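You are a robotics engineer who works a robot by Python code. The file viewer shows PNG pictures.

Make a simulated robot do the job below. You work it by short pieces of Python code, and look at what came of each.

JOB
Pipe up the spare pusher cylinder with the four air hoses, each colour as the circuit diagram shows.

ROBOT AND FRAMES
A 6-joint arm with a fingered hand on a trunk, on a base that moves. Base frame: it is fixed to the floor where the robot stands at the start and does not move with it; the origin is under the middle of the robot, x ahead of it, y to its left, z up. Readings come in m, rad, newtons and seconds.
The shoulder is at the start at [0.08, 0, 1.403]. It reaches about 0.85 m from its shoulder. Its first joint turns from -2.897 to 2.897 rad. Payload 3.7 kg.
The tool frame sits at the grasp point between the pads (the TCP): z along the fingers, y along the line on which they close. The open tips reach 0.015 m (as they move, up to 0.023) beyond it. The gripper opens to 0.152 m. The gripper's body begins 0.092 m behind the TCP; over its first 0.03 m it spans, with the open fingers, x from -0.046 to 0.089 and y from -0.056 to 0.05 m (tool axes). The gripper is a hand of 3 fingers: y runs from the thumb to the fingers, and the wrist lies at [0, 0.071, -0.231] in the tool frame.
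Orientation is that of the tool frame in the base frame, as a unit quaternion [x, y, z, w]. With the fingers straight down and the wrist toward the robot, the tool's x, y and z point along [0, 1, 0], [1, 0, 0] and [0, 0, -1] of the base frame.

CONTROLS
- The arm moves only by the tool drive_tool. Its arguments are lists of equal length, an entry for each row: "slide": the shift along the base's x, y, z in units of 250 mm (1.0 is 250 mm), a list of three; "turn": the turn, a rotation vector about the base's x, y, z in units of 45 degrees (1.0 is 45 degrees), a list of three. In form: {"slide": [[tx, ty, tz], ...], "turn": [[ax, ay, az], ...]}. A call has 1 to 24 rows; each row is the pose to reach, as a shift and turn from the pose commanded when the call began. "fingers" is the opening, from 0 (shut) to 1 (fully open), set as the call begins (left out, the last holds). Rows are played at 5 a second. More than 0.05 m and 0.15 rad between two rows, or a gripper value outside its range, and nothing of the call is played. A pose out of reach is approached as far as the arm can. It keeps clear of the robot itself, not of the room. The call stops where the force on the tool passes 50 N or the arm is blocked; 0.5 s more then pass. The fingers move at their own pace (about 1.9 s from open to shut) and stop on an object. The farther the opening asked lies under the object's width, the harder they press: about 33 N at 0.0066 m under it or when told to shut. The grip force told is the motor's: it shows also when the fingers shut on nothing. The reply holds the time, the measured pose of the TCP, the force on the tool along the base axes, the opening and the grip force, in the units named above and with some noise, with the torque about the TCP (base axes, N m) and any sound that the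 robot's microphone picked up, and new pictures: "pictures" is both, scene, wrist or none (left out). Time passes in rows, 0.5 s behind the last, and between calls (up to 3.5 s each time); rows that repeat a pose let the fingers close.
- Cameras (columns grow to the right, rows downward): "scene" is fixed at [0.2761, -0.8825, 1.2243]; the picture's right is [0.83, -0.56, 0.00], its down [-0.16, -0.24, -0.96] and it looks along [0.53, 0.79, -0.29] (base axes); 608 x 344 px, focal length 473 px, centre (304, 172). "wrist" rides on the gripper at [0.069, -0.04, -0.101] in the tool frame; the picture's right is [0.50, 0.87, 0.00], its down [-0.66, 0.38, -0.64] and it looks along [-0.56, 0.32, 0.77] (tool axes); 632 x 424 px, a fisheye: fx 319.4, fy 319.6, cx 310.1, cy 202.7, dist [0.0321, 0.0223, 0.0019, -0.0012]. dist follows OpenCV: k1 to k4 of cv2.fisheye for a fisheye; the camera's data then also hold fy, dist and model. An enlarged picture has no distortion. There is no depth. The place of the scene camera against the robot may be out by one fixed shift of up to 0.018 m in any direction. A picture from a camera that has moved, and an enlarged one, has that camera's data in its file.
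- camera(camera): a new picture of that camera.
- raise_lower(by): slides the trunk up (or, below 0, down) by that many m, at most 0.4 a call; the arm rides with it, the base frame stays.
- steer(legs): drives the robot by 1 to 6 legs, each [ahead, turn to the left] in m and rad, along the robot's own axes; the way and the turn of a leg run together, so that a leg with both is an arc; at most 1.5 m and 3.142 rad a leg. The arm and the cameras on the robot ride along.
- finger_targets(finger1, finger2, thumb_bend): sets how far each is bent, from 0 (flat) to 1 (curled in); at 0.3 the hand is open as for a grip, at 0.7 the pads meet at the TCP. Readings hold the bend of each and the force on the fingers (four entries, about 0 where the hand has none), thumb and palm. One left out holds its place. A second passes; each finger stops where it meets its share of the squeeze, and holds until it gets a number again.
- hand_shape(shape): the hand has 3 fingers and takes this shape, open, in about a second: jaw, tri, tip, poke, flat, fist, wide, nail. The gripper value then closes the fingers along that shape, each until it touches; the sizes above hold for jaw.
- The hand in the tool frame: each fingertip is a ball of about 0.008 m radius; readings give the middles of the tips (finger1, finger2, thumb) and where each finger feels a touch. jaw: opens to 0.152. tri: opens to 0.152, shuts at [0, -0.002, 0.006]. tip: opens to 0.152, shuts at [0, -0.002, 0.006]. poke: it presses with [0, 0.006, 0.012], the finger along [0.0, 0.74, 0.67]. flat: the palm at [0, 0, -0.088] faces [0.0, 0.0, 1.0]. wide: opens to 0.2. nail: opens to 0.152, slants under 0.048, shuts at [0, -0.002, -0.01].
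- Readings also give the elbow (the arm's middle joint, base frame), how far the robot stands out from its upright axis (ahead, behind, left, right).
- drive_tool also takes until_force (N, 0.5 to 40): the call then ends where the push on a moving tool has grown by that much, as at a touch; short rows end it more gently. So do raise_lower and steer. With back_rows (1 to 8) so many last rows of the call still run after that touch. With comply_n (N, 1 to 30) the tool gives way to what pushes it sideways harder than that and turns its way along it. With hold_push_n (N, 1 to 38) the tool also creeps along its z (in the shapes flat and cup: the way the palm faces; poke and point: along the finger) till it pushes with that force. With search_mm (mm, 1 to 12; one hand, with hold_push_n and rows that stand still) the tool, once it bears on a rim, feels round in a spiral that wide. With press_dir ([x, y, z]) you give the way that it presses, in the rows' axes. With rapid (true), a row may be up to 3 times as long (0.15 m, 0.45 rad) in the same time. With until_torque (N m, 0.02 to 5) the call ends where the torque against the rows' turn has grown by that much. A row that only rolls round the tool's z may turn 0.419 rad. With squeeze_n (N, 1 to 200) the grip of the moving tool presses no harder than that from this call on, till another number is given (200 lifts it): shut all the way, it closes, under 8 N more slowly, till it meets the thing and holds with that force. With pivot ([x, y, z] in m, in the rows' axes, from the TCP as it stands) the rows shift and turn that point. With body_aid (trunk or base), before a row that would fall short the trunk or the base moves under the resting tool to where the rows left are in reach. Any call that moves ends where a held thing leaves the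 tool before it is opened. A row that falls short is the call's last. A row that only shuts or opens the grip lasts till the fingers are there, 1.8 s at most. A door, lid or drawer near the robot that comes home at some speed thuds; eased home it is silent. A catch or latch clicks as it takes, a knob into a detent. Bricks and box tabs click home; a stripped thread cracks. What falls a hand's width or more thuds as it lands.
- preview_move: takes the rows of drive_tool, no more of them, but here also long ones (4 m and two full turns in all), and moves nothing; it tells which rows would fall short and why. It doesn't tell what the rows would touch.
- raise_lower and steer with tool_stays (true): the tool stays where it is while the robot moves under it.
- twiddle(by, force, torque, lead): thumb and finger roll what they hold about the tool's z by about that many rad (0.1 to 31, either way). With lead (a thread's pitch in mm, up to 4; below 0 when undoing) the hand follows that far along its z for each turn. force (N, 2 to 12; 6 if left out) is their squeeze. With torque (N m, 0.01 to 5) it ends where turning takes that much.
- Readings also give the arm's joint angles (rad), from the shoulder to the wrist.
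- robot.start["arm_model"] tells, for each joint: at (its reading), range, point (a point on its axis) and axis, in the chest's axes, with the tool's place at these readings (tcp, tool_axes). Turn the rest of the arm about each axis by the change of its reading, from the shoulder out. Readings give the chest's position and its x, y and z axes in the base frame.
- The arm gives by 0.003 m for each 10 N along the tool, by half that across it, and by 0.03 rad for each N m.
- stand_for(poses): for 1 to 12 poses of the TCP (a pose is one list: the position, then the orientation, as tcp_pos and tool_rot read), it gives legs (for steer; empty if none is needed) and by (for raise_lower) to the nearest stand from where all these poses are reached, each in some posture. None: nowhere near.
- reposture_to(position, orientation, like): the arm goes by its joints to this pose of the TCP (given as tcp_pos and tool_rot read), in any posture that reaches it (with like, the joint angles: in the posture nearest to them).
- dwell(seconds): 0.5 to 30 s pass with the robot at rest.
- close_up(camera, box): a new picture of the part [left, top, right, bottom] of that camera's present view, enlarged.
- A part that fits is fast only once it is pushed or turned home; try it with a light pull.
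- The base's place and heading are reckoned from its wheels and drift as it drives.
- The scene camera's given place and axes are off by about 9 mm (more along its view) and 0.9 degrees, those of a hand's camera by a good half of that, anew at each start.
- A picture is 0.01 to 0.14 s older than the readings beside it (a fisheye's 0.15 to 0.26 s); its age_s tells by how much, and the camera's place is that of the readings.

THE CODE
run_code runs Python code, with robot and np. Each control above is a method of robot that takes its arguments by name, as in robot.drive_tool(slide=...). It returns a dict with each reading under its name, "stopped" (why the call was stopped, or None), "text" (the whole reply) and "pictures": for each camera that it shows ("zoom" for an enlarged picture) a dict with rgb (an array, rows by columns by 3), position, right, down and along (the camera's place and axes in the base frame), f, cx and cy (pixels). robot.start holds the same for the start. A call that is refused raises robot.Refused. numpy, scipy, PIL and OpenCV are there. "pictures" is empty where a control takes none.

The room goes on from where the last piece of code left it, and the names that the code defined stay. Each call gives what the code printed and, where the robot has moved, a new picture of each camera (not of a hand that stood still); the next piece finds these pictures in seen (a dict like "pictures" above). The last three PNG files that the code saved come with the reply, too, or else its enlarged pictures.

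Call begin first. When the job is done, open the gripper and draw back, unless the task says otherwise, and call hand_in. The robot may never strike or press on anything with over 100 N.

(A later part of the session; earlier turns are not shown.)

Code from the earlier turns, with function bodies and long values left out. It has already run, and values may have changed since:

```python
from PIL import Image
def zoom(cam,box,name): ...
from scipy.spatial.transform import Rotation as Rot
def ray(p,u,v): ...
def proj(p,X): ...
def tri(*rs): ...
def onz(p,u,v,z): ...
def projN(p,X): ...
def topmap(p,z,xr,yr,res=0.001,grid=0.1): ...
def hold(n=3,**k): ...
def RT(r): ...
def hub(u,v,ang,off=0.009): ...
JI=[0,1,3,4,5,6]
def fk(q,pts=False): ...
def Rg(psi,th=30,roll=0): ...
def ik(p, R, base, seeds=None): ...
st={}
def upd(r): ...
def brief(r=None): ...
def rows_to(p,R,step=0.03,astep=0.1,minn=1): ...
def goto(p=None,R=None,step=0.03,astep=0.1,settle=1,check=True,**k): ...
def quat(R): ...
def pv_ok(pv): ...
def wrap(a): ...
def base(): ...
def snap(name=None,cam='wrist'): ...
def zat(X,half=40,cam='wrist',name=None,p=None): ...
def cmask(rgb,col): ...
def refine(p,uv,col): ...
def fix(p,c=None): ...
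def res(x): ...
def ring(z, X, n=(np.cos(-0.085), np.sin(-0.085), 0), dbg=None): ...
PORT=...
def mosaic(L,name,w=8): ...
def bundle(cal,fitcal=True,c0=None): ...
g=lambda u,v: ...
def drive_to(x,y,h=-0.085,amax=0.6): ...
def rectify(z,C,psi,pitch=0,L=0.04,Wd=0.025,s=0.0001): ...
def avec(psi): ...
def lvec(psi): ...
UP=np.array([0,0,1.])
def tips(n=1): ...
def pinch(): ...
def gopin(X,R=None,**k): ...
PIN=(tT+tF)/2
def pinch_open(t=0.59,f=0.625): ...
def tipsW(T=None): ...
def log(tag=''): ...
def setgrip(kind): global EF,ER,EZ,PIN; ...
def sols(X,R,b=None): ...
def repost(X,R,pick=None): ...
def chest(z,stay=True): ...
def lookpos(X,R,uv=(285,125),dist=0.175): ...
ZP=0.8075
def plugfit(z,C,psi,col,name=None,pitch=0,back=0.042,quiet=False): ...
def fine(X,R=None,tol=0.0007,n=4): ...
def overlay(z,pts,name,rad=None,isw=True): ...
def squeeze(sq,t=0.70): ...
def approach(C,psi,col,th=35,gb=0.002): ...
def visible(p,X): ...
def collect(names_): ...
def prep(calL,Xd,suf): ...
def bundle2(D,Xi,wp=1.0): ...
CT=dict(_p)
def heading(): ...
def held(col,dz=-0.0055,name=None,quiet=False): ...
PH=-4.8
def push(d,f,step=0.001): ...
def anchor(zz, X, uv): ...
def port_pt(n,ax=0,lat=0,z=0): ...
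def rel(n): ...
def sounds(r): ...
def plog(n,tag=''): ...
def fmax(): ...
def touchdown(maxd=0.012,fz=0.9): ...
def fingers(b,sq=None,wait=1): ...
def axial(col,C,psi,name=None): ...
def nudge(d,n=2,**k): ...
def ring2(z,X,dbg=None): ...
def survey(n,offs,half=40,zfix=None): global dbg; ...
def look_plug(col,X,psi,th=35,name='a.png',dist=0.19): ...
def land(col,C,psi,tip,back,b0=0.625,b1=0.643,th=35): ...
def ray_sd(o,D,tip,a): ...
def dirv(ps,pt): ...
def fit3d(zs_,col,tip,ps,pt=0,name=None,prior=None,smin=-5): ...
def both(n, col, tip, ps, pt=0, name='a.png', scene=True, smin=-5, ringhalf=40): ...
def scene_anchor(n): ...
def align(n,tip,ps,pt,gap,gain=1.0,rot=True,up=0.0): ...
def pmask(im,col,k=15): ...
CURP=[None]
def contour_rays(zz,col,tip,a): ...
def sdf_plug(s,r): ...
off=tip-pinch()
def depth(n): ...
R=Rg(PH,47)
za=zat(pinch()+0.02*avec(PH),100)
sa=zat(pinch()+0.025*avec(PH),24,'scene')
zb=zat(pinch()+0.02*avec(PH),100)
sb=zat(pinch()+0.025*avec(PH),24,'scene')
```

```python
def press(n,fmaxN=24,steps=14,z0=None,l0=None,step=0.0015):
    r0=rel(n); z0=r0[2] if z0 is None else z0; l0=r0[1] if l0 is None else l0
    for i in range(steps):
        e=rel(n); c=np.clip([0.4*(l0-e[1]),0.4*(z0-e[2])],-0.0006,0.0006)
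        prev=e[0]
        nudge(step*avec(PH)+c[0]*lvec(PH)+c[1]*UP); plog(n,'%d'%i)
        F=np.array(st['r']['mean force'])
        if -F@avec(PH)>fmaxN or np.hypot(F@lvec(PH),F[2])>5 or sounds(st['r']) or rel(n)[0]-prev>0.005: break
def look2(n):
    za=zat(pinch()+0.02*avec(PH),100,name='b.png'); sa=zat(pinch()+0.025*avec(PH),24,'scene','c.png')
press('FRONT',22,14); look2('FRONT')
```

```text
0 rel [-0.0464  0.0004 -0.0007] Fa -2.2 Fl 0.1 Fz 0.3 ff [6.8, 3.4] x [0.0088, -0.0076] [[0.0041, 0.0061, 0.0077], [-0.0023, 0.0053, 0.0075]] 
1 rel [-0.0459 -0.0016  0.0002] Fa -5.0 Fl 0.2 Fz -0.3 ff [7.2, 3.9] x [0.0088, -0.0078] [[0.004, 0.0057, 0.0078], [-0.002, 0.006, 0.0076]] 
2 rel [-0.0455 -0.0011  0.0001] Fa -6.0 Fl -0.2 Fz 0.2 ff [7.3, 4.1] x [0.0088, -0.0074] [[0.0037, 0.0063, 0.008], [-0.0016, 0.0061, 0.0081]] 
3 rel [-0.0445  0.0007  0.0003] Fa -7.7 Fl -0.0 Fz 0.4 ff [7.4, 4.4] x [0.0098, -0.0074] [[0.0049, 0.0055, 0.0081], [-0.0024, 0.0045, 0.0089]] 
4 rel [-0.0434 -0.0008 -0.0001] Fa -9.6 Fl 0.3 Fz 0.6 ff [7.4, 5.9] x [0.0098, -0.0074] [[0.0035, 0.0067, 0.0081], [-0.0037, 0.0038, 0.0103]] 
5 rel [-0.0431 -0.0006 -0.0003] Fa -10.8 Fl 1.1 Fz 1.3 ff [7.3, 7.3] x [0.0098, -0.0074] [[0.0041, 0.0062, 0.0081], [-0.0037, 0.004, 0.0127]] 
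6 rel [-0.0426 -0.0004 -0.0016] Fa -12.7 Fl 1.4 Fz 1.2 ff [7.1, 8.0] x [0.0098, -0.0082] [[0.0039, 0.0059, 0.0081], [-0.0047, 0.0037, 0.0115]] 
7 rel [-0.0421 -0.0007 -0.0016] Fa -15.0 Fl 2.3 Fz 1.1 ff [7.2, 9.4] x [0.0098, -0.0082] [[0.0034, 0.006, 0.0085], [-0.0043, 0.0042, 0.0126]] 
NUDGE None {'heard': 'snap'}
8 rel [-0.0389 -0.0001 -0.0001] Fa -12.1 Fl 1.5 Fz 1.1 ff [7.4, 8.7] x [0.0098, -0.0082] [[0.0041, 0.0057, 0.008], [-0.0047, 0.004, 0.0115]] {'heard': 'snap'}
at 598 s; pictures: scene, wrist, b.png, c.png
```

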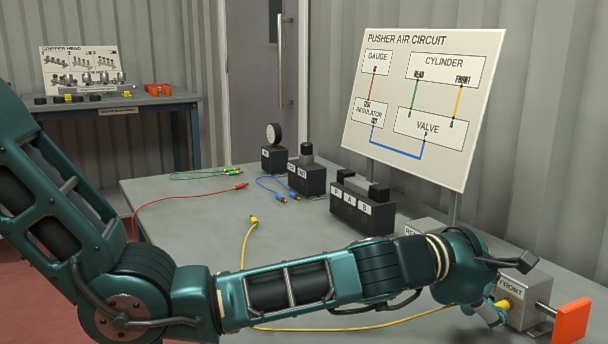

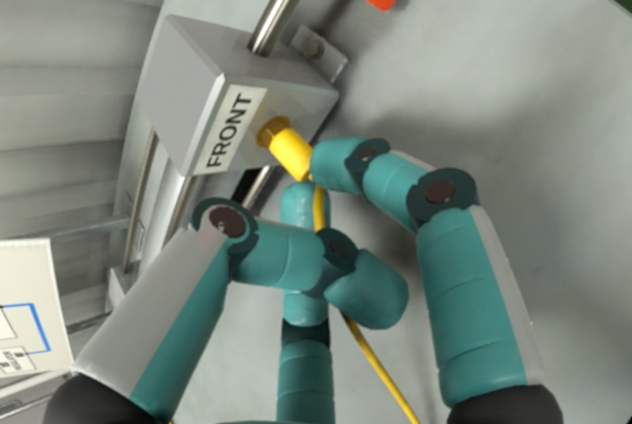

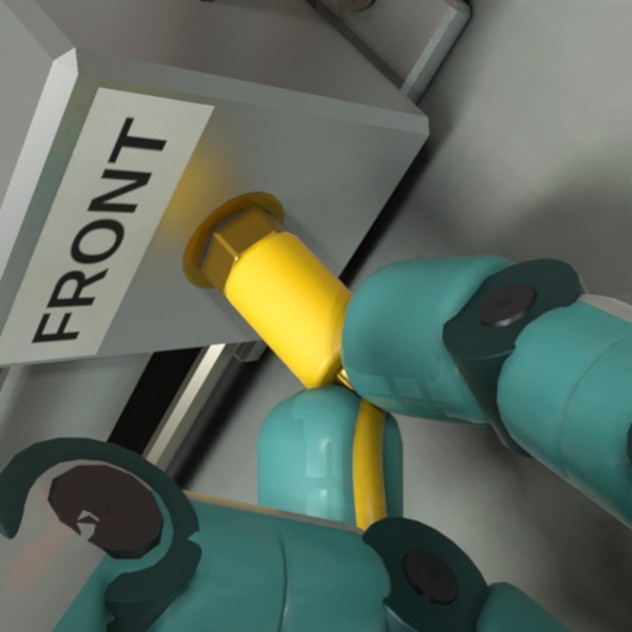

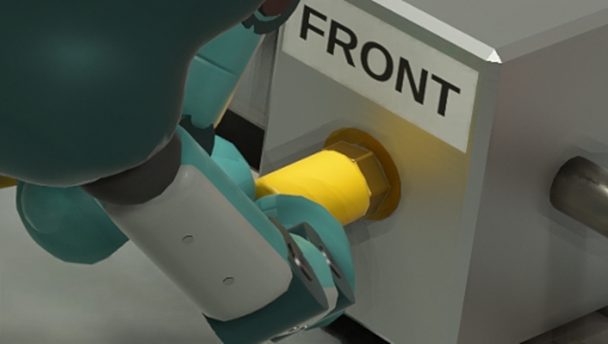

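```python
def pulltest(n):
    for i in range(9):
        nudge(-0.002*avec(PH)); F=np.array(st['r']['mean force']); plog(n,'pull')
        if F@avec(PH)>2.0 or fmax()<0.3: break
pulltest('FRONT')
fingers(0.60,20); nudge(-0.012*avec(PH),4); plog('FRONT')
tip,ps,pt=both('FRONT','yellow',port_pt('FRONT',0.015),PH,0,smin=17)
```

```text
pull rel [-0.0386  0.      0.    ] Fa -9.0 Fl 0.9 Fz 0.6 ff [7.2, 7.3] x [0.0098, -0.0082] [[0.0035, 0.0068, 0.0078], [-0.0038, 0.0031, 0.0122]] 
pull rel [-0.039   0.0001  0.0008] Fa -4.5 Fl 0.0 Fz 0.1 ff [6.7, 5.6] x [0.0098, -0.0083] [[0.0043, 0.0067, 0.0078], [-0.0043, 0.0043, 0.0102]] 
pull rel [-0.0395 -0.      0.0003] Fa -1.3 Fl 0.5 Fz 0.7 ff [6.7, 5.1] x [0.0098, -0.0072] [[0.0047, 0.0063, 0.0081], [-0.0038, 0.0043, 0.011]] 
pull rel [-0.041  -0.001   0.0003] Fa 2.8 Fl 0.7 Fz 0.9 ff [4.9, 3.6] x [0.0098, -0.007] [[0.0042, 0.0061, 0.0089], [-0.0018, 0.0052, 0.0093]] 
 rel [-0.054  -0.0006 -0.0003] Fa 0.2 Fl 0.1 Fz 0.1 ff [0.0, 0.0] x [0.0237, -0.0239] None 
tip ax 13.5 lat -4.3 up 5.4 mm, yaw -6.4 pitch 8.7 rms 0.31 [113, 119] shift [ 4.193  -1.563   2.9788] ring [ 16.1513  13.9759 -25.1027]
at 605 s; pictures: scene, wrist, a.png
```

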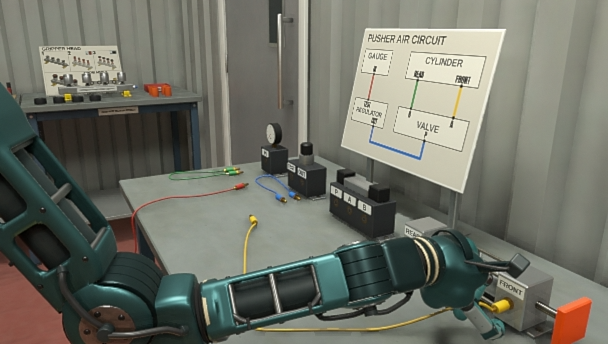

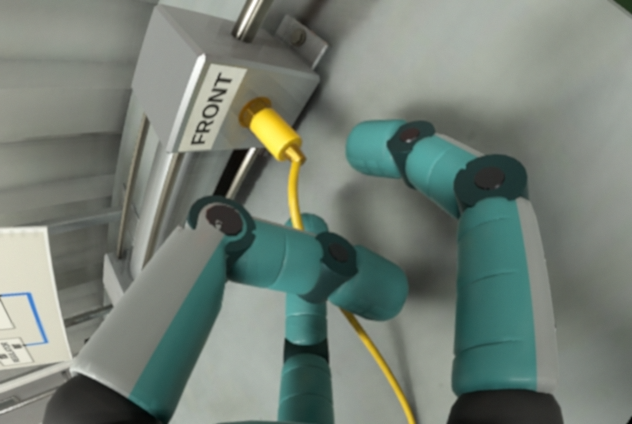

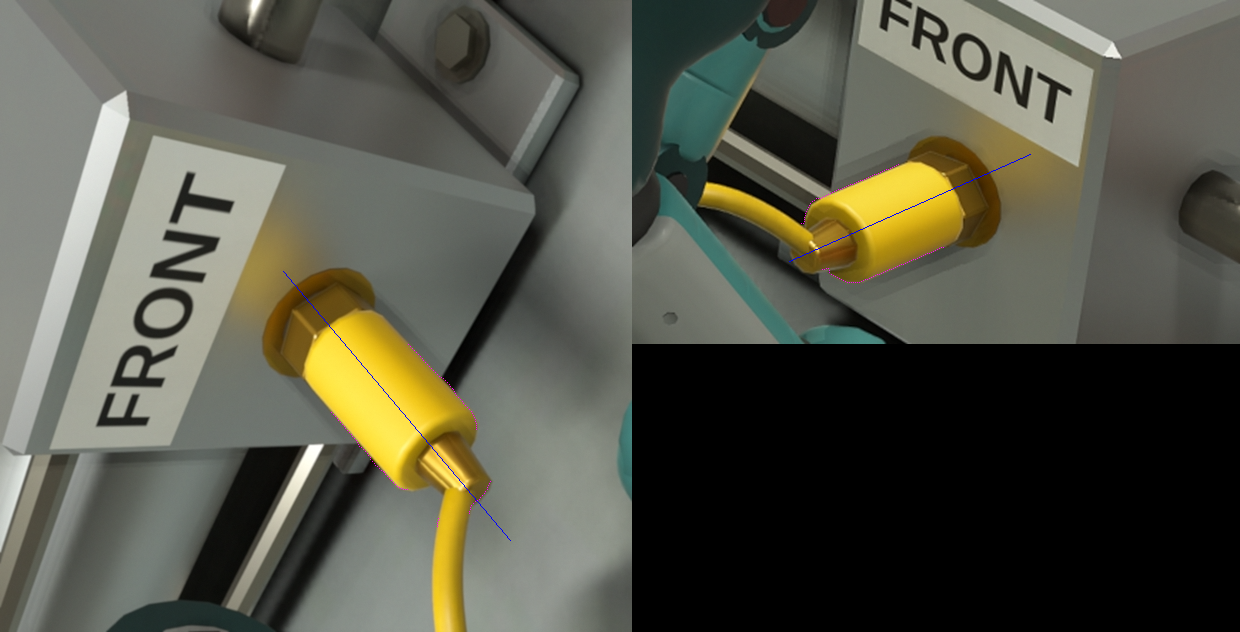

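```python
def withdraw():
    nudge(0.006*UP,2); fingers(0.48,20); nudge(0.015*UP,3); p=snap('a.png')
    goto(st['p']+0.06*UP-0.02*avec(PH),step=0.01); tips(); log()
withdraw()
```

```text
pin [ 0.7907 -0.5371  0.921 ] F [0.3, -0.41, 0.08] f1 [0.0435 0.0252 0.0064] f2 [-0.0433  0.0251  0.0057] th [ 0.0006  0.0292 -0.0395] ff [0.1, 0.0] 0.0 Wz [0.9081 0.9091 0.9369]
at 611 s; pictures: scene, wrist, a.png
```

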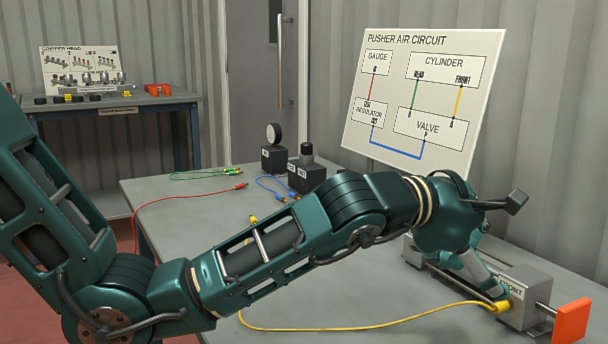

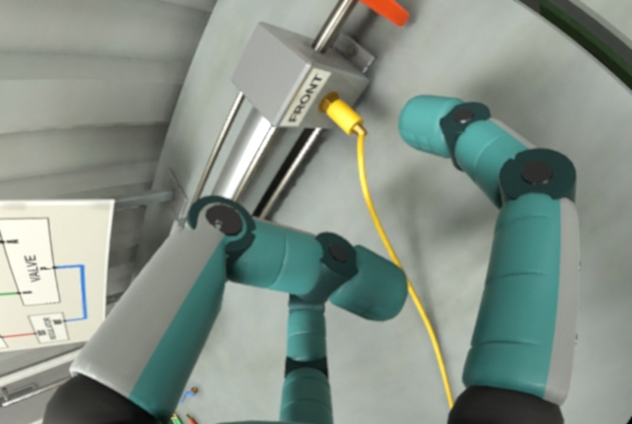

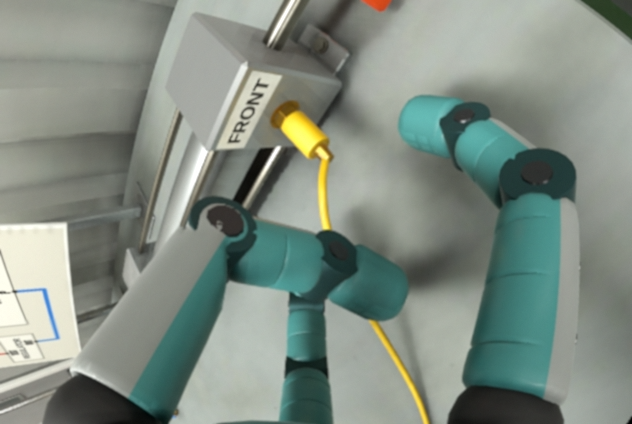

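```python
gopin([0.76,-0.30,0.94],Rg(30,35),step=0.025); fingers(0.625,20)
for X in ([0.72,-0.03,0.81],): print([np.round(x,2) for x in sols(X,Rg(78,35))])
C,psi,tip=look_plug('yellow',[0.722,-0.015,ZP],78)
```

```text
[array([-0.36,  0.59,  1.08,  1.24, -1.15,  1.8 ])]
plug C [0.73   0.0004 0.8075] psi 76.2 tip [0.7378 0.0319 0.8075] w stem 6.49 body 14.82 n 95/169
at 620 s; pictures: scene, wrist, a.png
```

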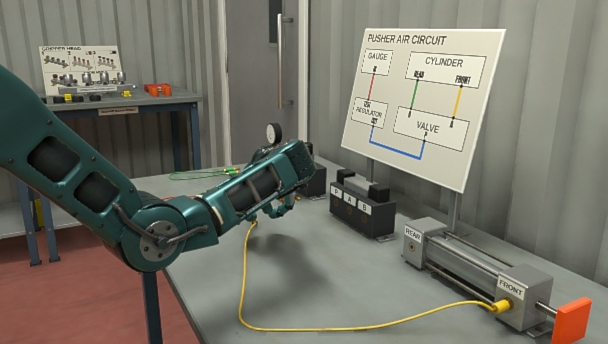

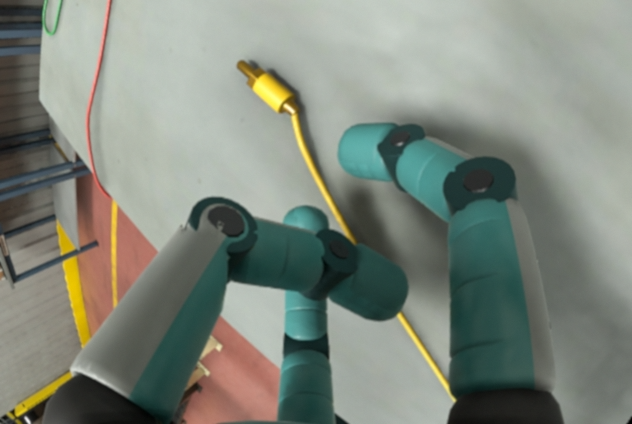

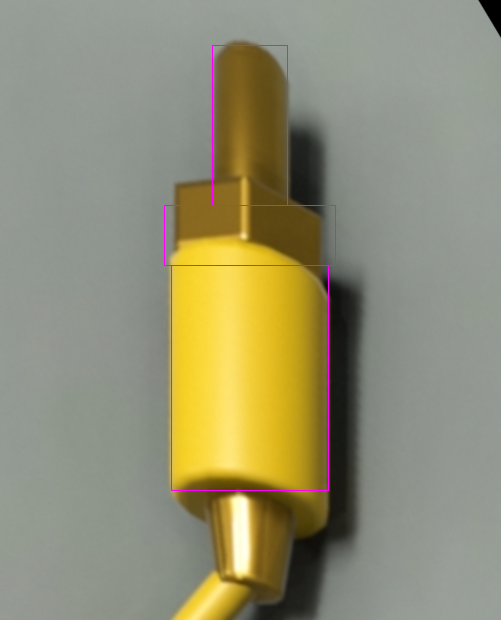

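```python
def grab(col,C,psi,tip,back=0.049,th=35):
    C,psi,tip,za=land(col,C,psi,tip,back,th=th)
    fingers(0.70,9,2); log('closed'); C,psi,tip,ax,lat,zb=axial(col,C,psi)
    Image.fromarray(np.hstack([za['rgb'],zb['rgb']])).save('a.png'); return C,psi,tip
C,psi,tip=grab('yellow',C,psi,tip)
```

```text
PIN behind tip 47.6 mm, rear lateral 0.1 mm, yaw -0.5
PIN behind tip 47.6 mm, rear lateral 0.1 mm, yaw -0.5
PIN behind tip 48.8 mm, rear lateral 0.1 mm, yaw -0.5
down pin [ 0.7256 -0.0162  0.8104] F [-0.12, -0.09, 1.25] f1 [0.0176 0.0093 0.0065] f2 [-0.0168  0.0102  0.0061] th [ 0.      0.0302 -0.0401] ff [0.5, 0.7] 0.1 Wz [0.8091 0.809  0.8353] [[0.0129, 0.0134, 0.0152], [-0.0135, 0.0136, 0.0167], None]
PIN behind tip 48.8 mm, rear lateral 0.4 mm, yaw -0.4
closed pin [ 0.726  -0.017   0.8109] F [0.05, -0.92, 1.62] f1 [0.0139 0.0084 0.007 ] f2 [-0.0135  0.0073  0.008 ] th [ 0.      0.0294 -0.0408] ff [1.4, 0.9] 0.0 Wz [0.8097 0.8096 0.8368] [[0.0098, 0.0098, 0.016], [-0.0081, 0.0096, 0.0152], None]
PIN behind tip 50.5 mm, rear lateral -3.2 mm, yaw 7.6
at 635 s; pictures: scene, wrist, a.png
```

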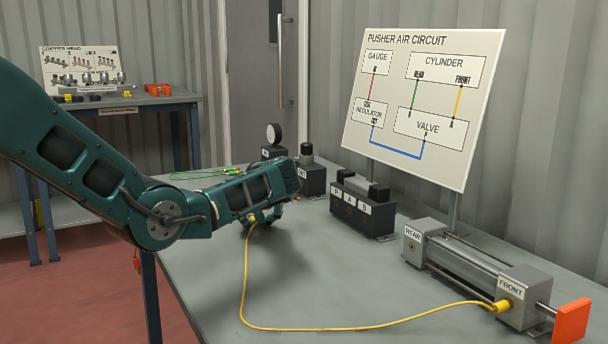

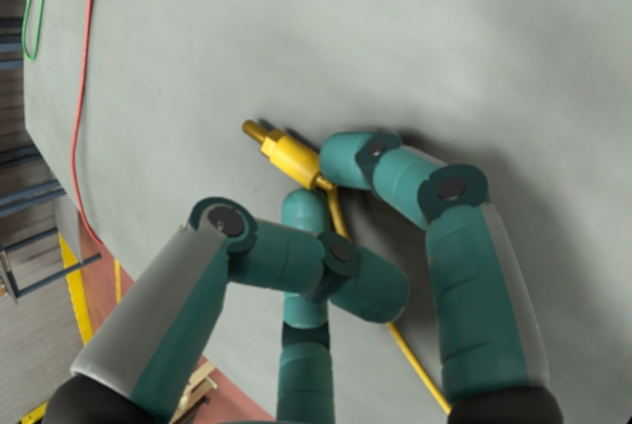

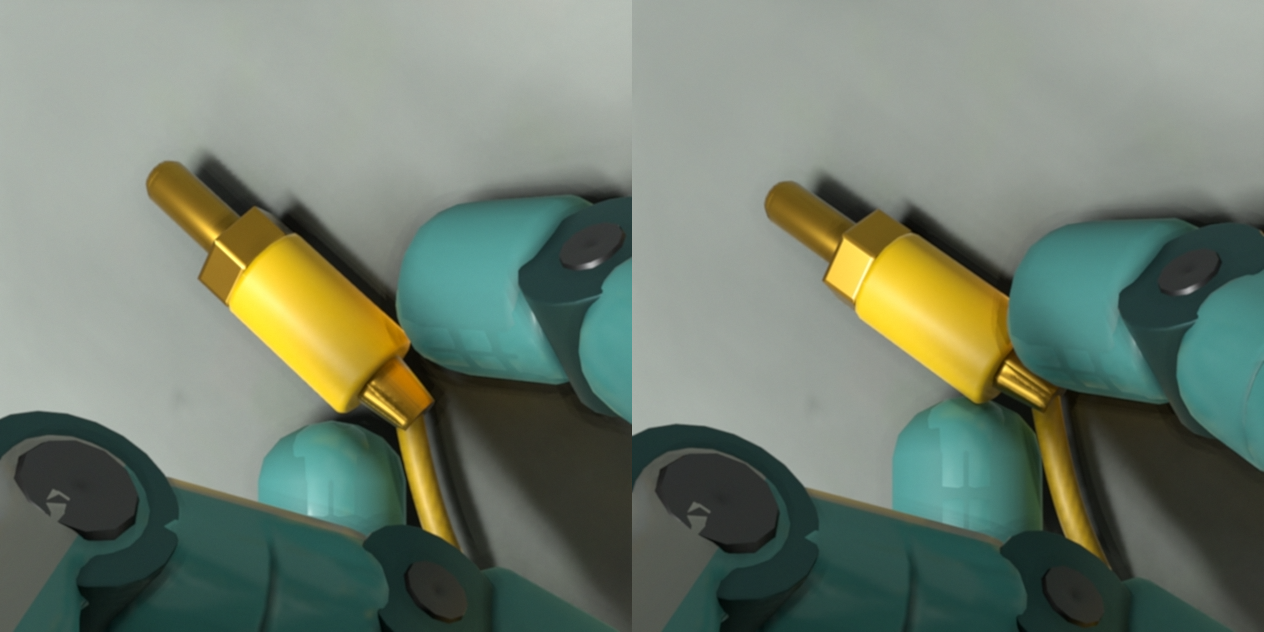

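```python
fingers(0.705,14,2); log('closed'); C,psi,tip,ax,lat,za=axial('yellow',C,psi)
Image.fromarray(za['rgb']).save('a.png')
```

```text
closed pin [ 0.7256 -0.0163  0.8119] F [-0.36, -0.35, 1.37] f1 [0.0122 0.0065 0.0078] f2 [-0.0076  0.0037  0.0069] th [ 0.0002  0.0294 -0.042 ] ff [0.7, 1.4] 0.0 Wz [0.8111 0.8136 0.8388] [[0.0064, 0.0077, 0.0107], [-0.0047, 0.0004, 0.0122], None]
PIN behind tip 54.5 mm, rear lateral -3.3 mm, yaw 1.3
at 638 s; pictures: scene, wrist, a.png
```

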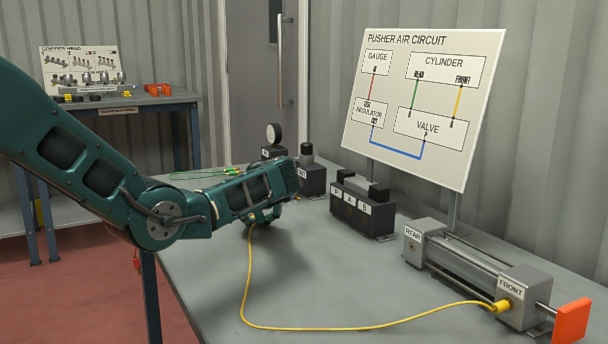

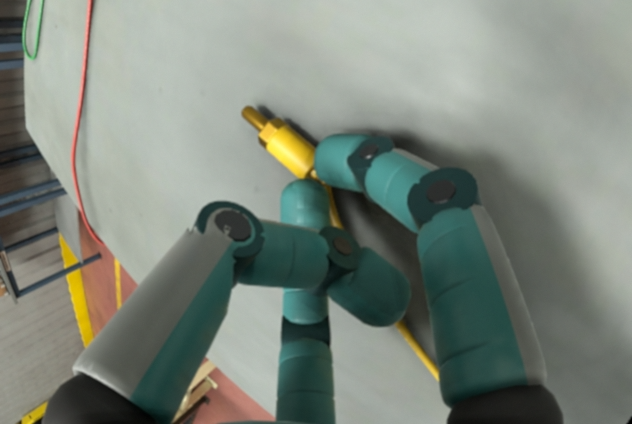

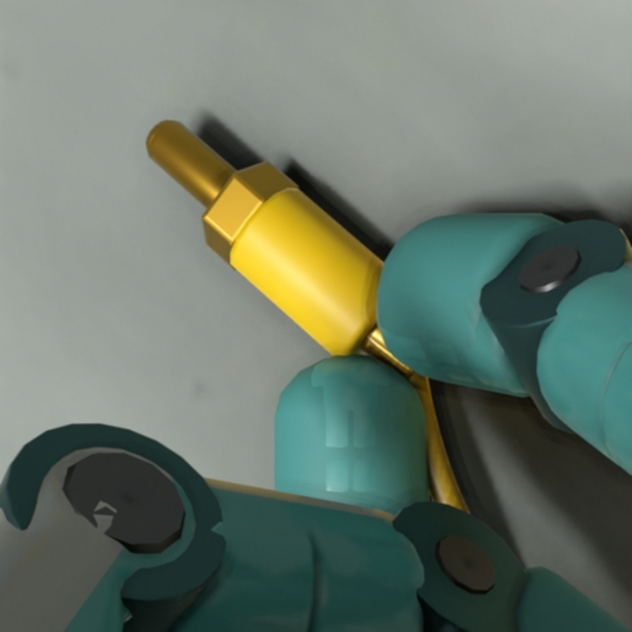

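```python
nudge([0,0,-0.0012],1); log()
fingers(0.715,17); log('sq')
nudge([0,0,0.008],4); log('lift'); za=zat(pinch()+0.018*avec(psi),95)
nudge([0,0,0.03],6); log('lift'); zb=zat(pinch()+0.018*avec(psi),95)
Image.fromarray(np.hstack([za['rgb'],zb['rgb']])).save('a.png')
CURP[0]=None
def inhand(col,name='b.png'):
    ps=heading(); z=fix(zat(pinch()+0.025*avec(ps),100)); CURP[0]=None
    tip,p2,pt,rms,nn=fit3d([z],col,pinch()+0.054*avec(ps)-0.003*lvec(ps)-0.004*UP,ps,-3,name)
    pin=z['position']+st['R']@(PIN-CT['position']); d=tip-pin
    print('in hand: tip ax %.1f lat %.1f up %.1f, yaw %.1f pitch %.1f rms %.2f'%(d@avec(ps)*1e3,d@lvec(ps)*1e3,d[2]*1e3,p2-ps,pt,rms),nn); return tip,p2,pt
inhand('yellow');
```

```text
pin [ 0.726  -0.0167  0.8104] F [-0.56, -0.32, 2.74] f1 [0.0103 0.0071 0.0086] f2 [-0.0076  0.0037  0.0069] th [-0.0001  0.0289 -0.042 ] ff [1.3, 2.1] 0.0 Wz [0.8086 0.8121 0.8375] [[0.0059, 0.007, 0.0124], [-0.0037, 0.0009, 0.0106], None]
sq pin [ 0.7263 -0.0168  0.8101] F [0.37, -0.1, 1.02] f1 [0.007  0.0036 0.006 ] f2 [-0.0092  0.0051  0.0061] th [-0.0005  0.0294 -0.0411] ff [3.7, 3.1] 0.0 Wz [0.8125 0.8116 0.8363] [[0.0026, 0.0047, 0.0099], [-0.0052, 0.004, 0.011], None]
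lift pin [ 0.7263 -0.0169  0.8173] F [-0.18, 0.24, -0.04] f1 [0.007  0.0036 0.006 ] f2 [-0.0092  0.0051  0.0061] th [-0.0005  0.0294 -0.0411] ff [3.0, 3.2] 0.0 Wz [0.8197 0.8188 0.8435] [[0.003, 0.005, 0.0123], [-0.0052, 0.0042, 0.0135], None]
lift pin [ 0.7261 -0.0166  0.8475] F [-0.37, 0.03, -0.02] f1 [0.007  0.0036 0.006 ] f2 [-0.0092  0.0051  0.0061] th [-0.0005  0.0294 -0.0411] ff [3.4, 2.8] 0.0 Wz [0.8499 0.849  0.8738] [[0.003, 0.0047, 0.0123], [-0.0065, 0.0039, 0.0141], None]
in hand: tip ax 52.9 lat 5.0 up -12.0, yaw 7.1 pitch -9.2 rms 0.10 [185]
at 644 s; pictures: scene, wrist, a.png, b.png
```

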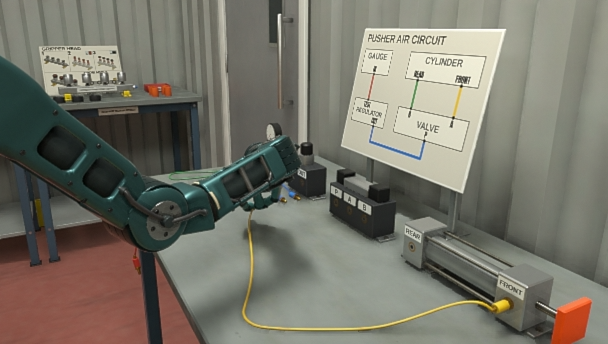

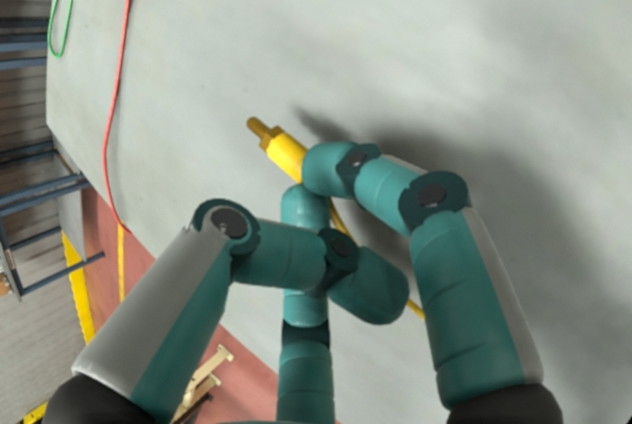

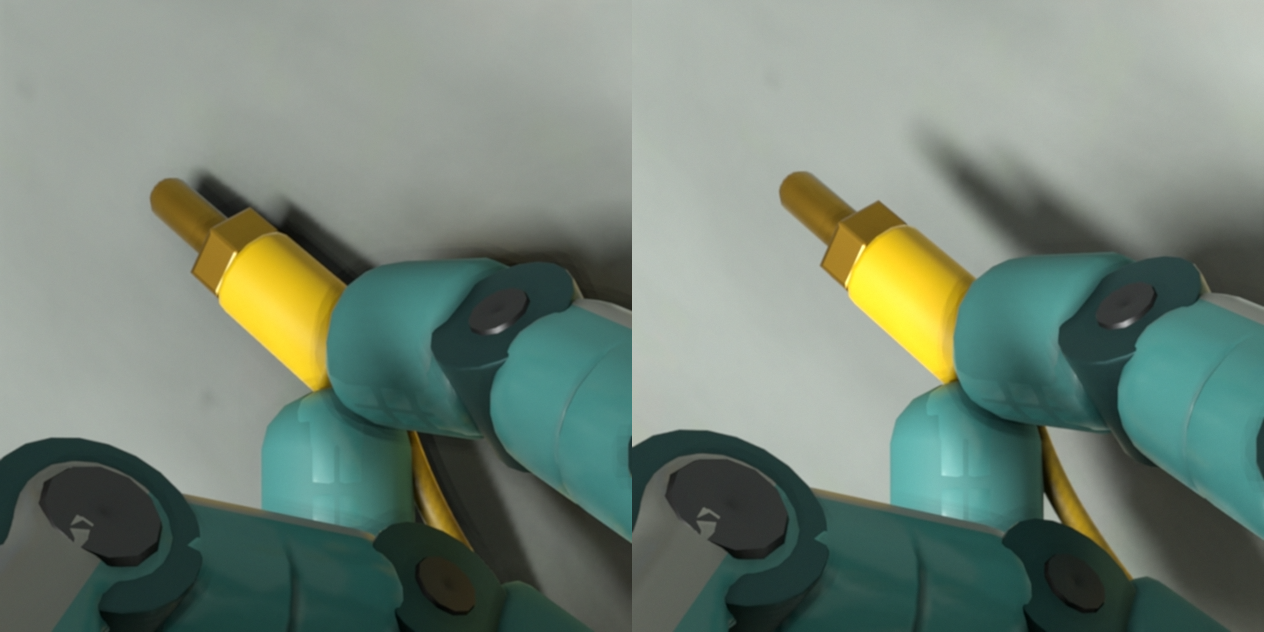

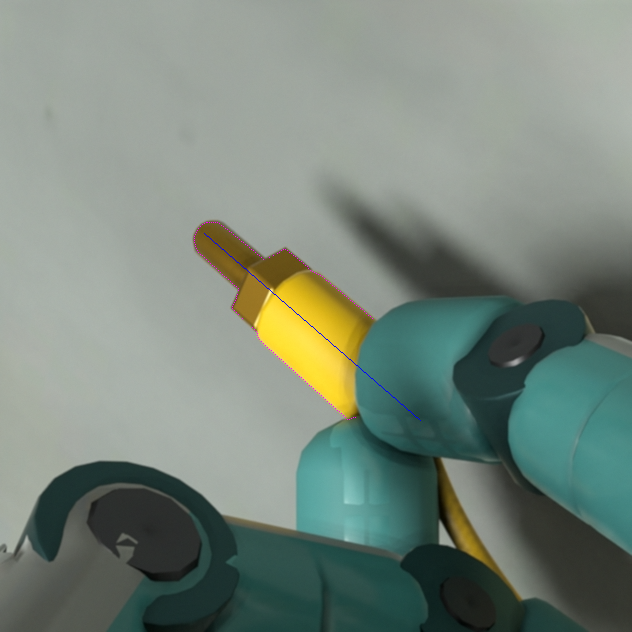

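```python
def worldfk(x):
    b=base(); q=np.zeros(7); q[JI]=x; T=fk(q); Rb=Rot.from_euler('z',b[2]).as_matrix()
    return Rb@T[:3,3]+np.array([b[0],b[1],b[3]]),Rb@T[:3,:3]
def jpath(X,R,pick=None,n=None,show=True):
    S=sols(X,R); assert S,'no ik'
    q0_=np.array(st['r']['joint angles'])[JI]; S.sort(key=pick or (lambda x:np.abs(x-q0_).max())); q1=S[0]
    n=n or int(np.ceil(np.abs(q1-q0_).max()/0.05))+2
    p0,R0=worldfk(q0_); dp=st['p']-p0; dw=Rot.from_matrix(st['R']@R0.T).as_rotvec(); path=[]
    for i in range(1,n+1):
        f=i/n; p,Rr=worldfk(q0_+(q1-q0_)*f); path.append((p+dp*(1-f),Rot.from_rotvec(dw*(1-f)).as_matrix()@Rr))
    P=np.array([p+Rr@PIN for p,Rr in path])
    if show: print('q',q0_,'->',np.round(q1,2),'n',n,'pinch path',P[::max(1,n//6)].round(3).tolist())
    return path
def runpath(path,settle=2):
    while path:
        seg,path=path[:20],path[20:]
        if not path: seg=seg+[seg[-1]]*settle
        r=upd(robot.drive_tool(slide=[[float(x) for x in (p-st['p'])/0.25] for p,R in seg],turn=[[float(x) for x in Rot.from_matrix(R@st['R'].T).as_rotvec()/(np.pi/4)] for p,R in seg]))
        if r['stopped'] or sounds(r): print('PATH',r['stopped'],sounds(r))
        if r['stopped']: break
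    return r
PORT['A']=np.array([0.897,-0.130,0.841])
gopin(pinch()+UP*0.025,step=0.008)
path=jpath(port_pt('A',-0.10,0.0,0.03),Rg(PH-7,44))
```

```text
q [-0.391  0.632  1.243  1.133 -1.18   2.04 ] -> [-0.7   0.51  1.34  1.96  0.88  1.11] n 44 pinch path [[0.734, -0.011, 0.879], [0.78, 0.019, 0.923], [0.819, 0.019, 0.96], [0.846, -0.004, 0.976], [0.857, -0.042, 0.965], [0.844, -0.083, 0.93], [0.805, -0.117, 0.879]]
at 646 s; pictures: scene, wrist
```

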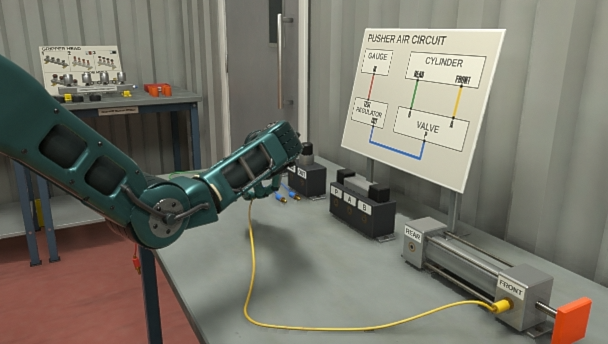

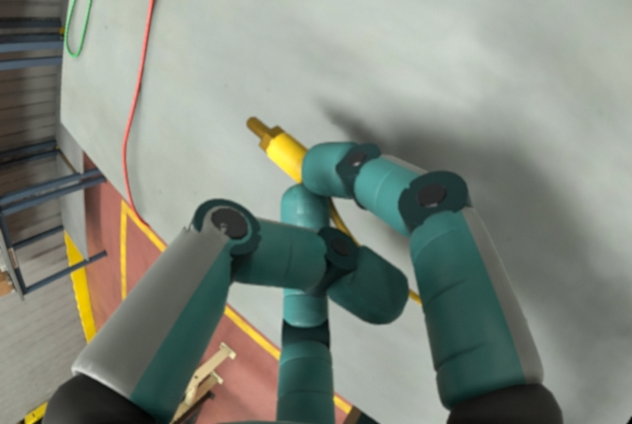

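```python
chest(1.285)
path=jpath(port_pt('A',-0.10,0.0,0.02),Rg(PH-7,44)); runpath(path); tips(); log(); brief()
inhand('yellow');
```

```text
q [-0.393  0.618  1.108  1.196 -1.119  1.89 ] -> [-0.7   0.5   1.16  1.79  0.82  1.36] n 41 pinch path [[0.734, -0.012, 0.877], [0.774, 0.009, 0.9], [0.807, 0.011, 0.919], [0.832, -0.004, 0.928], [0.845, -0.03, 0.925], [0.842, -0.063, 0.909], [0.821, -0.099, 0.882]]
 pin [ 0.7982 -0.1229  0.861 ] F [-0.48, -0.13, -0.64] f1 [0.007  0.0036 0.006 ] f2 [-0.0092  0.0051  0.0061] th [-0.0005  0.0294 -0.0411] ff [3.5, 2.2] 0.0 Wz [0.8642 0.8631 0.8801] [[0.002, 0.0073, 0.0141], [-0.0068, 0.0048, 0.0139], None]
t 657.2 p [0.8013, -0.1235, 0.871] F [-0.48, -0.13, -0.64] q [-0.695, 0.499, 0.0, 1.155, 1.796, 0.81, 1.354] bend [0.7, 0.69, 1.0] ff [3.5, 2.2, 0.1, 0.0, 0.0, 0.0] stop None {}
in hand: tip ax 52.2 lat 2.5 up -0.6, yaw 4.1 pitch 4.1 rms 0.09 [196]
at 657 s; pictures: scene, wrist, b.png
```

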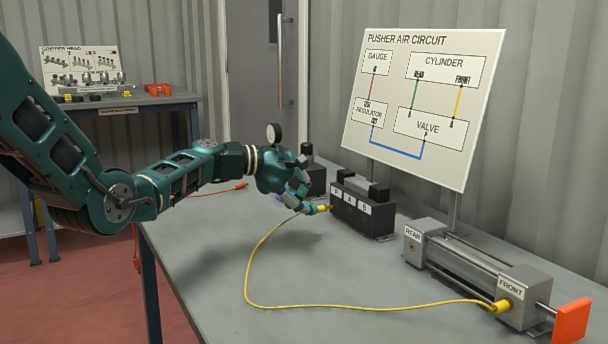

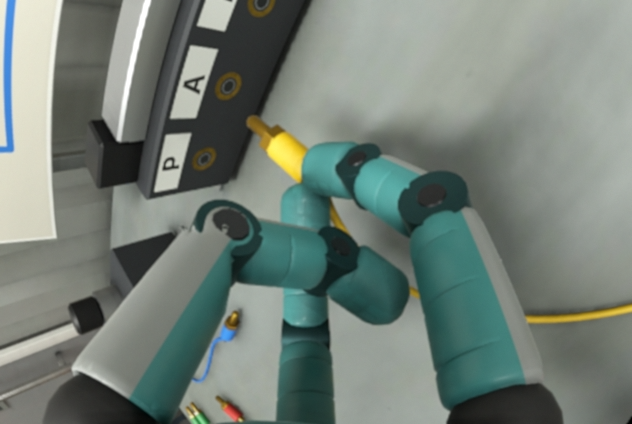

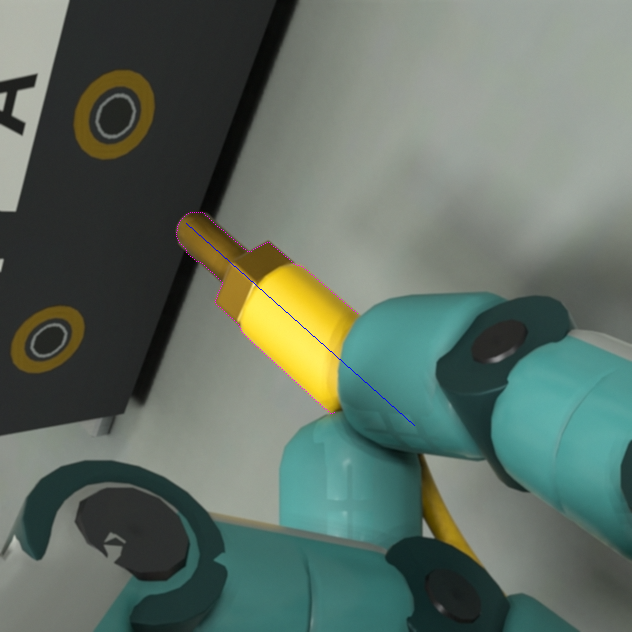

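```python
def locate(n,half=45,N=3):
    L=[]
    for k in range(N):
        p=snap()
        X=PORT[n]
        for it in range(2):
            z=zat(X,half,p=fix(p)); uv,rad,e,Xp,X,r_=ring2(z,X)
        L.append(X); print(n,X,'e %.1f'%e)
        if k<N-1: nudge([(-0.004,0.004)[k%2],0,0.0],1)
    PORT[n]=np.mean(L,0); return PORT[n]
def lineup(n,col,scene=True):
    CURP[0]=None; tip,ps,pt=inhand(col,None); CURP[0]=n
    tip,ps,pt=align(n,tip,ps,pt,0.018,rot=False,up=0.001); tip,ps,pt=both(n,col,tip,ps,pt,scene=scene)
    for i in range(4):
        rot=max(abs(ps-PH),abs(pt))>1.5
        tip,ps,pt=align(n,tip,ps,pt,0.011,rot=rot); tip,ps,pt=both(n,col,tip,ps,pt,scene=scene); d=tip-PORT[n]
        if abs(d@lvec(PH))<0.0009 and abs(d[2])<0.0009 and max(abs(ps-PH),abs(pt))<2.5: break
    return tip,ps,pt
locate('A'); scene_anchor('A')
tip,ps,pt=lineup('A','yellow'); brief()
```

```text
A [ 0.8982 -0.1306  0.8411] e 0.3
A [ 0.8965 -0.1299  0.841 ] e 0.4
A [ 0.8964 -0.1315  0.8414] e 0.4
scene anchor [326.6241 176.3457] 0.009400307513136044 0.9901206889470799 [-0.0034  0.0031  0.0006]
in hand: tip ax 52.1 lat 2.3 up -0.4, yaw 3.8 pitch 4.4 rms 0.09 [197]
tip ax -17.3 lat 1.2 up -1.3 mm, yaw -0.8 pitch -0.3 rms 0.15 [224, 127] shift [-0.0342 -0.9024 -0.4395] ring [0.0086 0.8925 0.4618]
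tip ax -10.6 lat -0.4 up 0.4 mm, yaw -0.9 pitch -0.0 rms 0.20 [221, 122] shift [-0.3595 -0.1357 -0.4481] ring [ 1.276   0.5262 -0.4054]
t 661.8 p [0.836, -0.124, 0.8534] F [-0.44, -0.04, -0.36] q [-0.654, 0.63, 0.0, 0.853, 1.628, 0.745, 1.59] bend [0.7, 0.69, 1.0] ff [3.5, 2.3, 0.0, 0.0, 0.0, 0.0] stop None {}
at 662 s; pictures: scene, wrist, a.png
```

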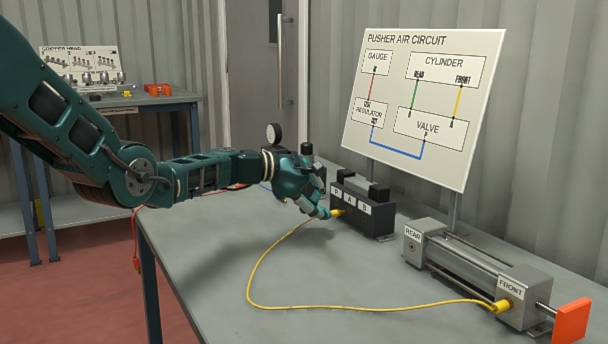

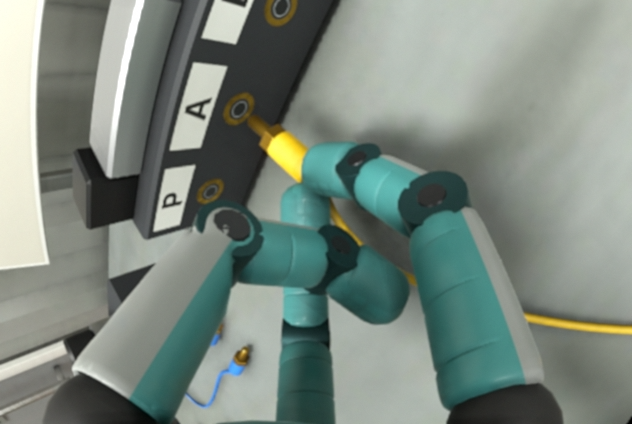

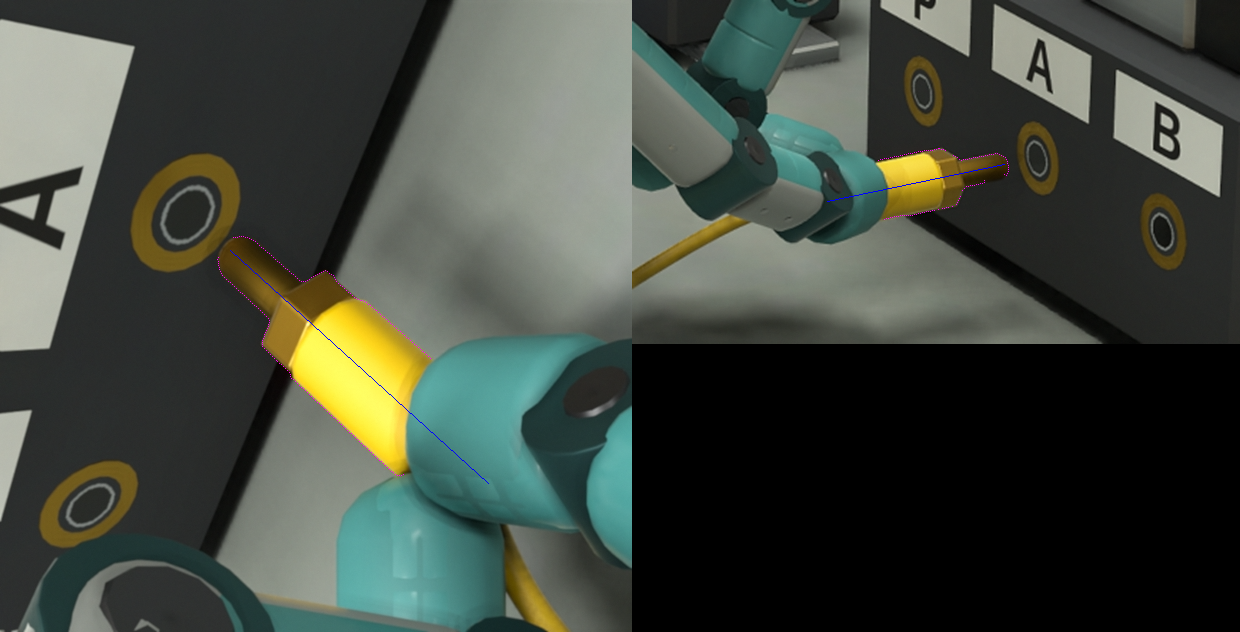

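```python
nudge(-0.008*avec(PH)); chest(1.235); brief()
tip,ps,pt=lineup('A','yellow')
def enter(n,tip,f=8):
    global off
    off=tip-pinch(); z0=rel(n)[2]; l0=rel(n)[1]
    push(0.017,3,0.001); tips(); plog(n,'depth %.1f'%depth(n))
    return z0,l0
z0,l0=enter('A',tip); look2('A')
```

```text
t 664.1 p [0.8283, -0.1224, 0.8543] F [0.2, -0.7, 0.0] q [-0.663, 0.581, 0.0, 1.115, 1.847, 0.791, 1.288] bend [0.7, 0.69, 1.0] ff [3.5, 2.3, 0.0, 0.1, 0.0, 0.0] stop None {}
in hand: tip ax 52.2 lat 1.4 up -1.0, yaw 3.9 pitch 2.7 rms 0.09 [196]
tip ax -16.5 lat 2.2 up -1.5 mm, yaw -1.0 pitch -0.0 rms 0.16 [228, 127] shift [ 0.946  -0.2305  0.9809] ring [-1.2778  0.1035 -0.6907]
tip ax -10.6 lat -1.4 up -0.2 mm, yaw -1.1 pitch -0.2 rms 0.19 [220, 123] shift [ 0.3416 -0.438   0.1635] ring [-0.7443  0.2635  0.2105]
tip ax -10.7 lat 0.4 up -0.3 mm, yaw -1.0 pitch -0.2 rms 0.19 [229, 122] shift [-0.2073 -0.631  -0.5071] ring [0.4643 0.7383 0.2686]
STOPPED stopped in row 18: the force on the tool changed by as much as was asked; the commanded pose now lies on the row's line, as far along as the tool got
depth 6.1 rel [-0.0498  0.0028  0.0022] Fa -1.4 Fl 0.8 Fz -0.2 ff [5.3, 6.3] x [0.007, -0.0073] [[0.0032, 0.0072, 0.0132], [-0.0062, 0.0028, 0.0153]]
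at 672 s; pictures: scene, wrist, a.png, b.png, c.png
```

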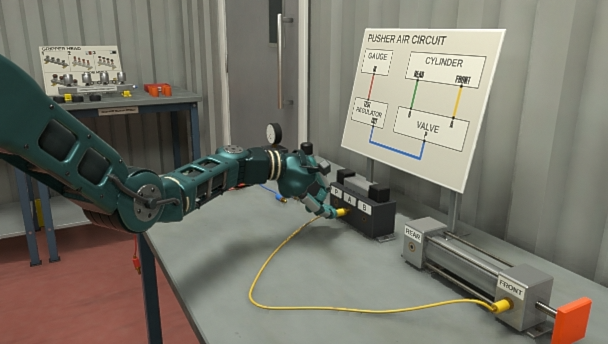

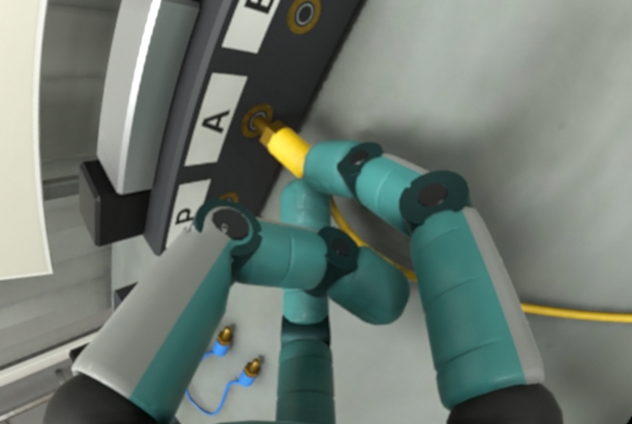

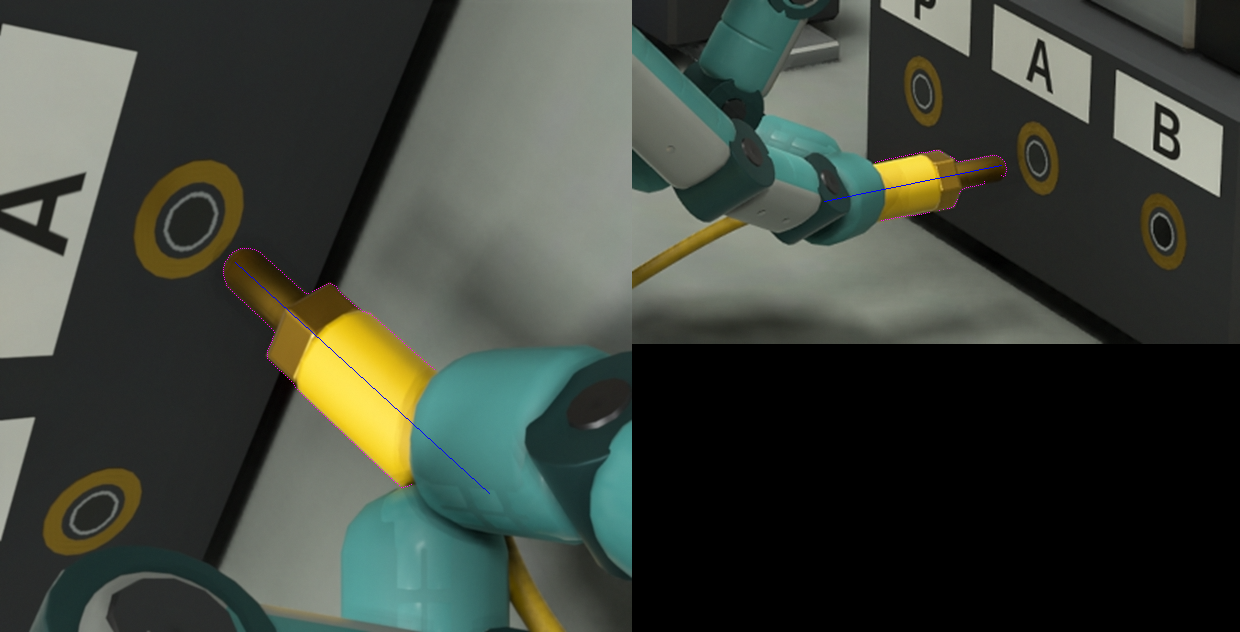

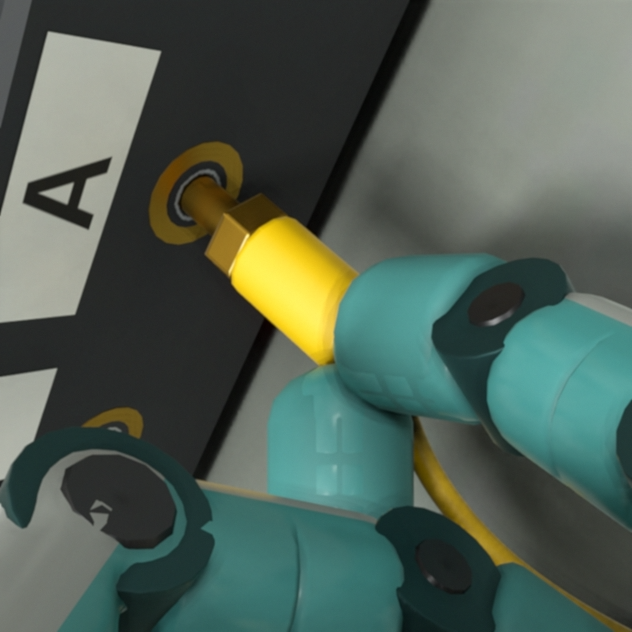

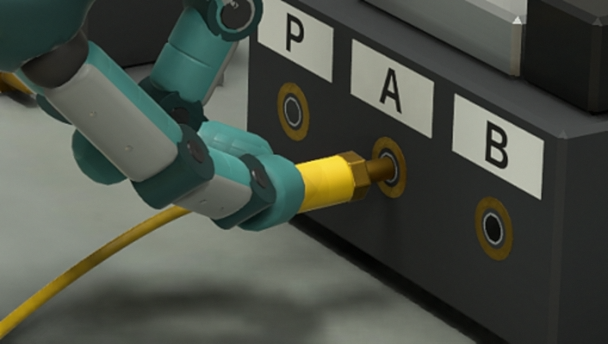

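```python
def press(n,fmaxN=24,steps=14,z0=None,l0=None,step=0.0015,side=4):
    r0=rel(n); z0=r0[2] if z0 is None else z0; l0=r0[1] if l0 is None else l0
    for i in range(steps):
        e=rel(n); c=np.clip([0.4*(l0-e[1]),0.4*(z0-e[2])],-0.0006,0.0006)
        prev=e[0]
        nudge(step*avec(PH)+c[0]*lvec(PH)+c[1]*UP); plog(n,'%d'%i)
        F=np.array(st['r']['mean force'])
        if 'snap' in str(st['r'].get('heard','')): return True
        if -F@avec(PH)>fmaxN or np.hypot(F@lvec(PH),F[2])>side or st['r']['stopped'] or rel(n)[0]-prev>0.005: break
    return False
ok=press('A',19,18,z0=0.0012,l0=0.0025,side=3); look2('A')
```

```text
0 rel [-0.0497  0.0031  0.0004] Fa -2.9 Fl 1.2 Fz -0.1 ff [5.3, 5.7] x [0.007, -0.0085] [[0.0033, 0.0072, 0.0121], [-0.007, 0.0023, 0.0137]] 
1 rel [-0.0484  0.0033  0.0017] Fa -4.6 Fl 1.0 Fz -0.2 ff [6.0, 6.3] x [0.0081, -0.0065] [[0.0032, 0.0069, 0.0126], [-0.0063, 0.0035, 0.014]] 
2 rel [-0.0484  0.0038  0.0028] Fa -4.7 Fl 1.3 Fz 0.4 ff [4.8, 7.5] x [0.0069, -0.0065] [[0.0032, 0.0073, 0.0149], [-0.0069, 0.0031, 0.0163]] 
3 rel [-0.0465  0.0033  0.0006] Fa -6.1 Fl 1.6 Fz 0.6 ff [5.3, 10.2] x [0.0082, -0.0066] [[0.0045, 0.0075, 0.0151], [-0.0039, 0.0036, 0.0147]] 
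4 rel [-0.045   0.0035  0.0015] Fa -7.0 Fl 1.0 Fz 1.4 ff [5.4, 7.9] x [0.0082, -0.0056] [[0.0044, 0.0077, 0.0135], [-0.0037, 0.0026, 0.0143]] 
5 rel [-0.0446  0.0036  0.0013] Fa -9.5 Fl 1.2 Fz 1.4 ff [5.7, 9.9] x [0.0082, -0.0056] [[0.0037, 0.0076, 0.014], [-0.0044, 0.0029, 0.0143]] 
6 rel [-0.0441  0.0023  0.0026] Fa -13.1 Fl 2.6 Fz 2.1 ff [5.7, 12.6] x [0.0082, -0.0056] [[0.0039, 0.0078, 0.0145], [-0.005, 0.0032, 0.0144]]
at 679 s; pictures: scene, wrist, b.png, c.png
```

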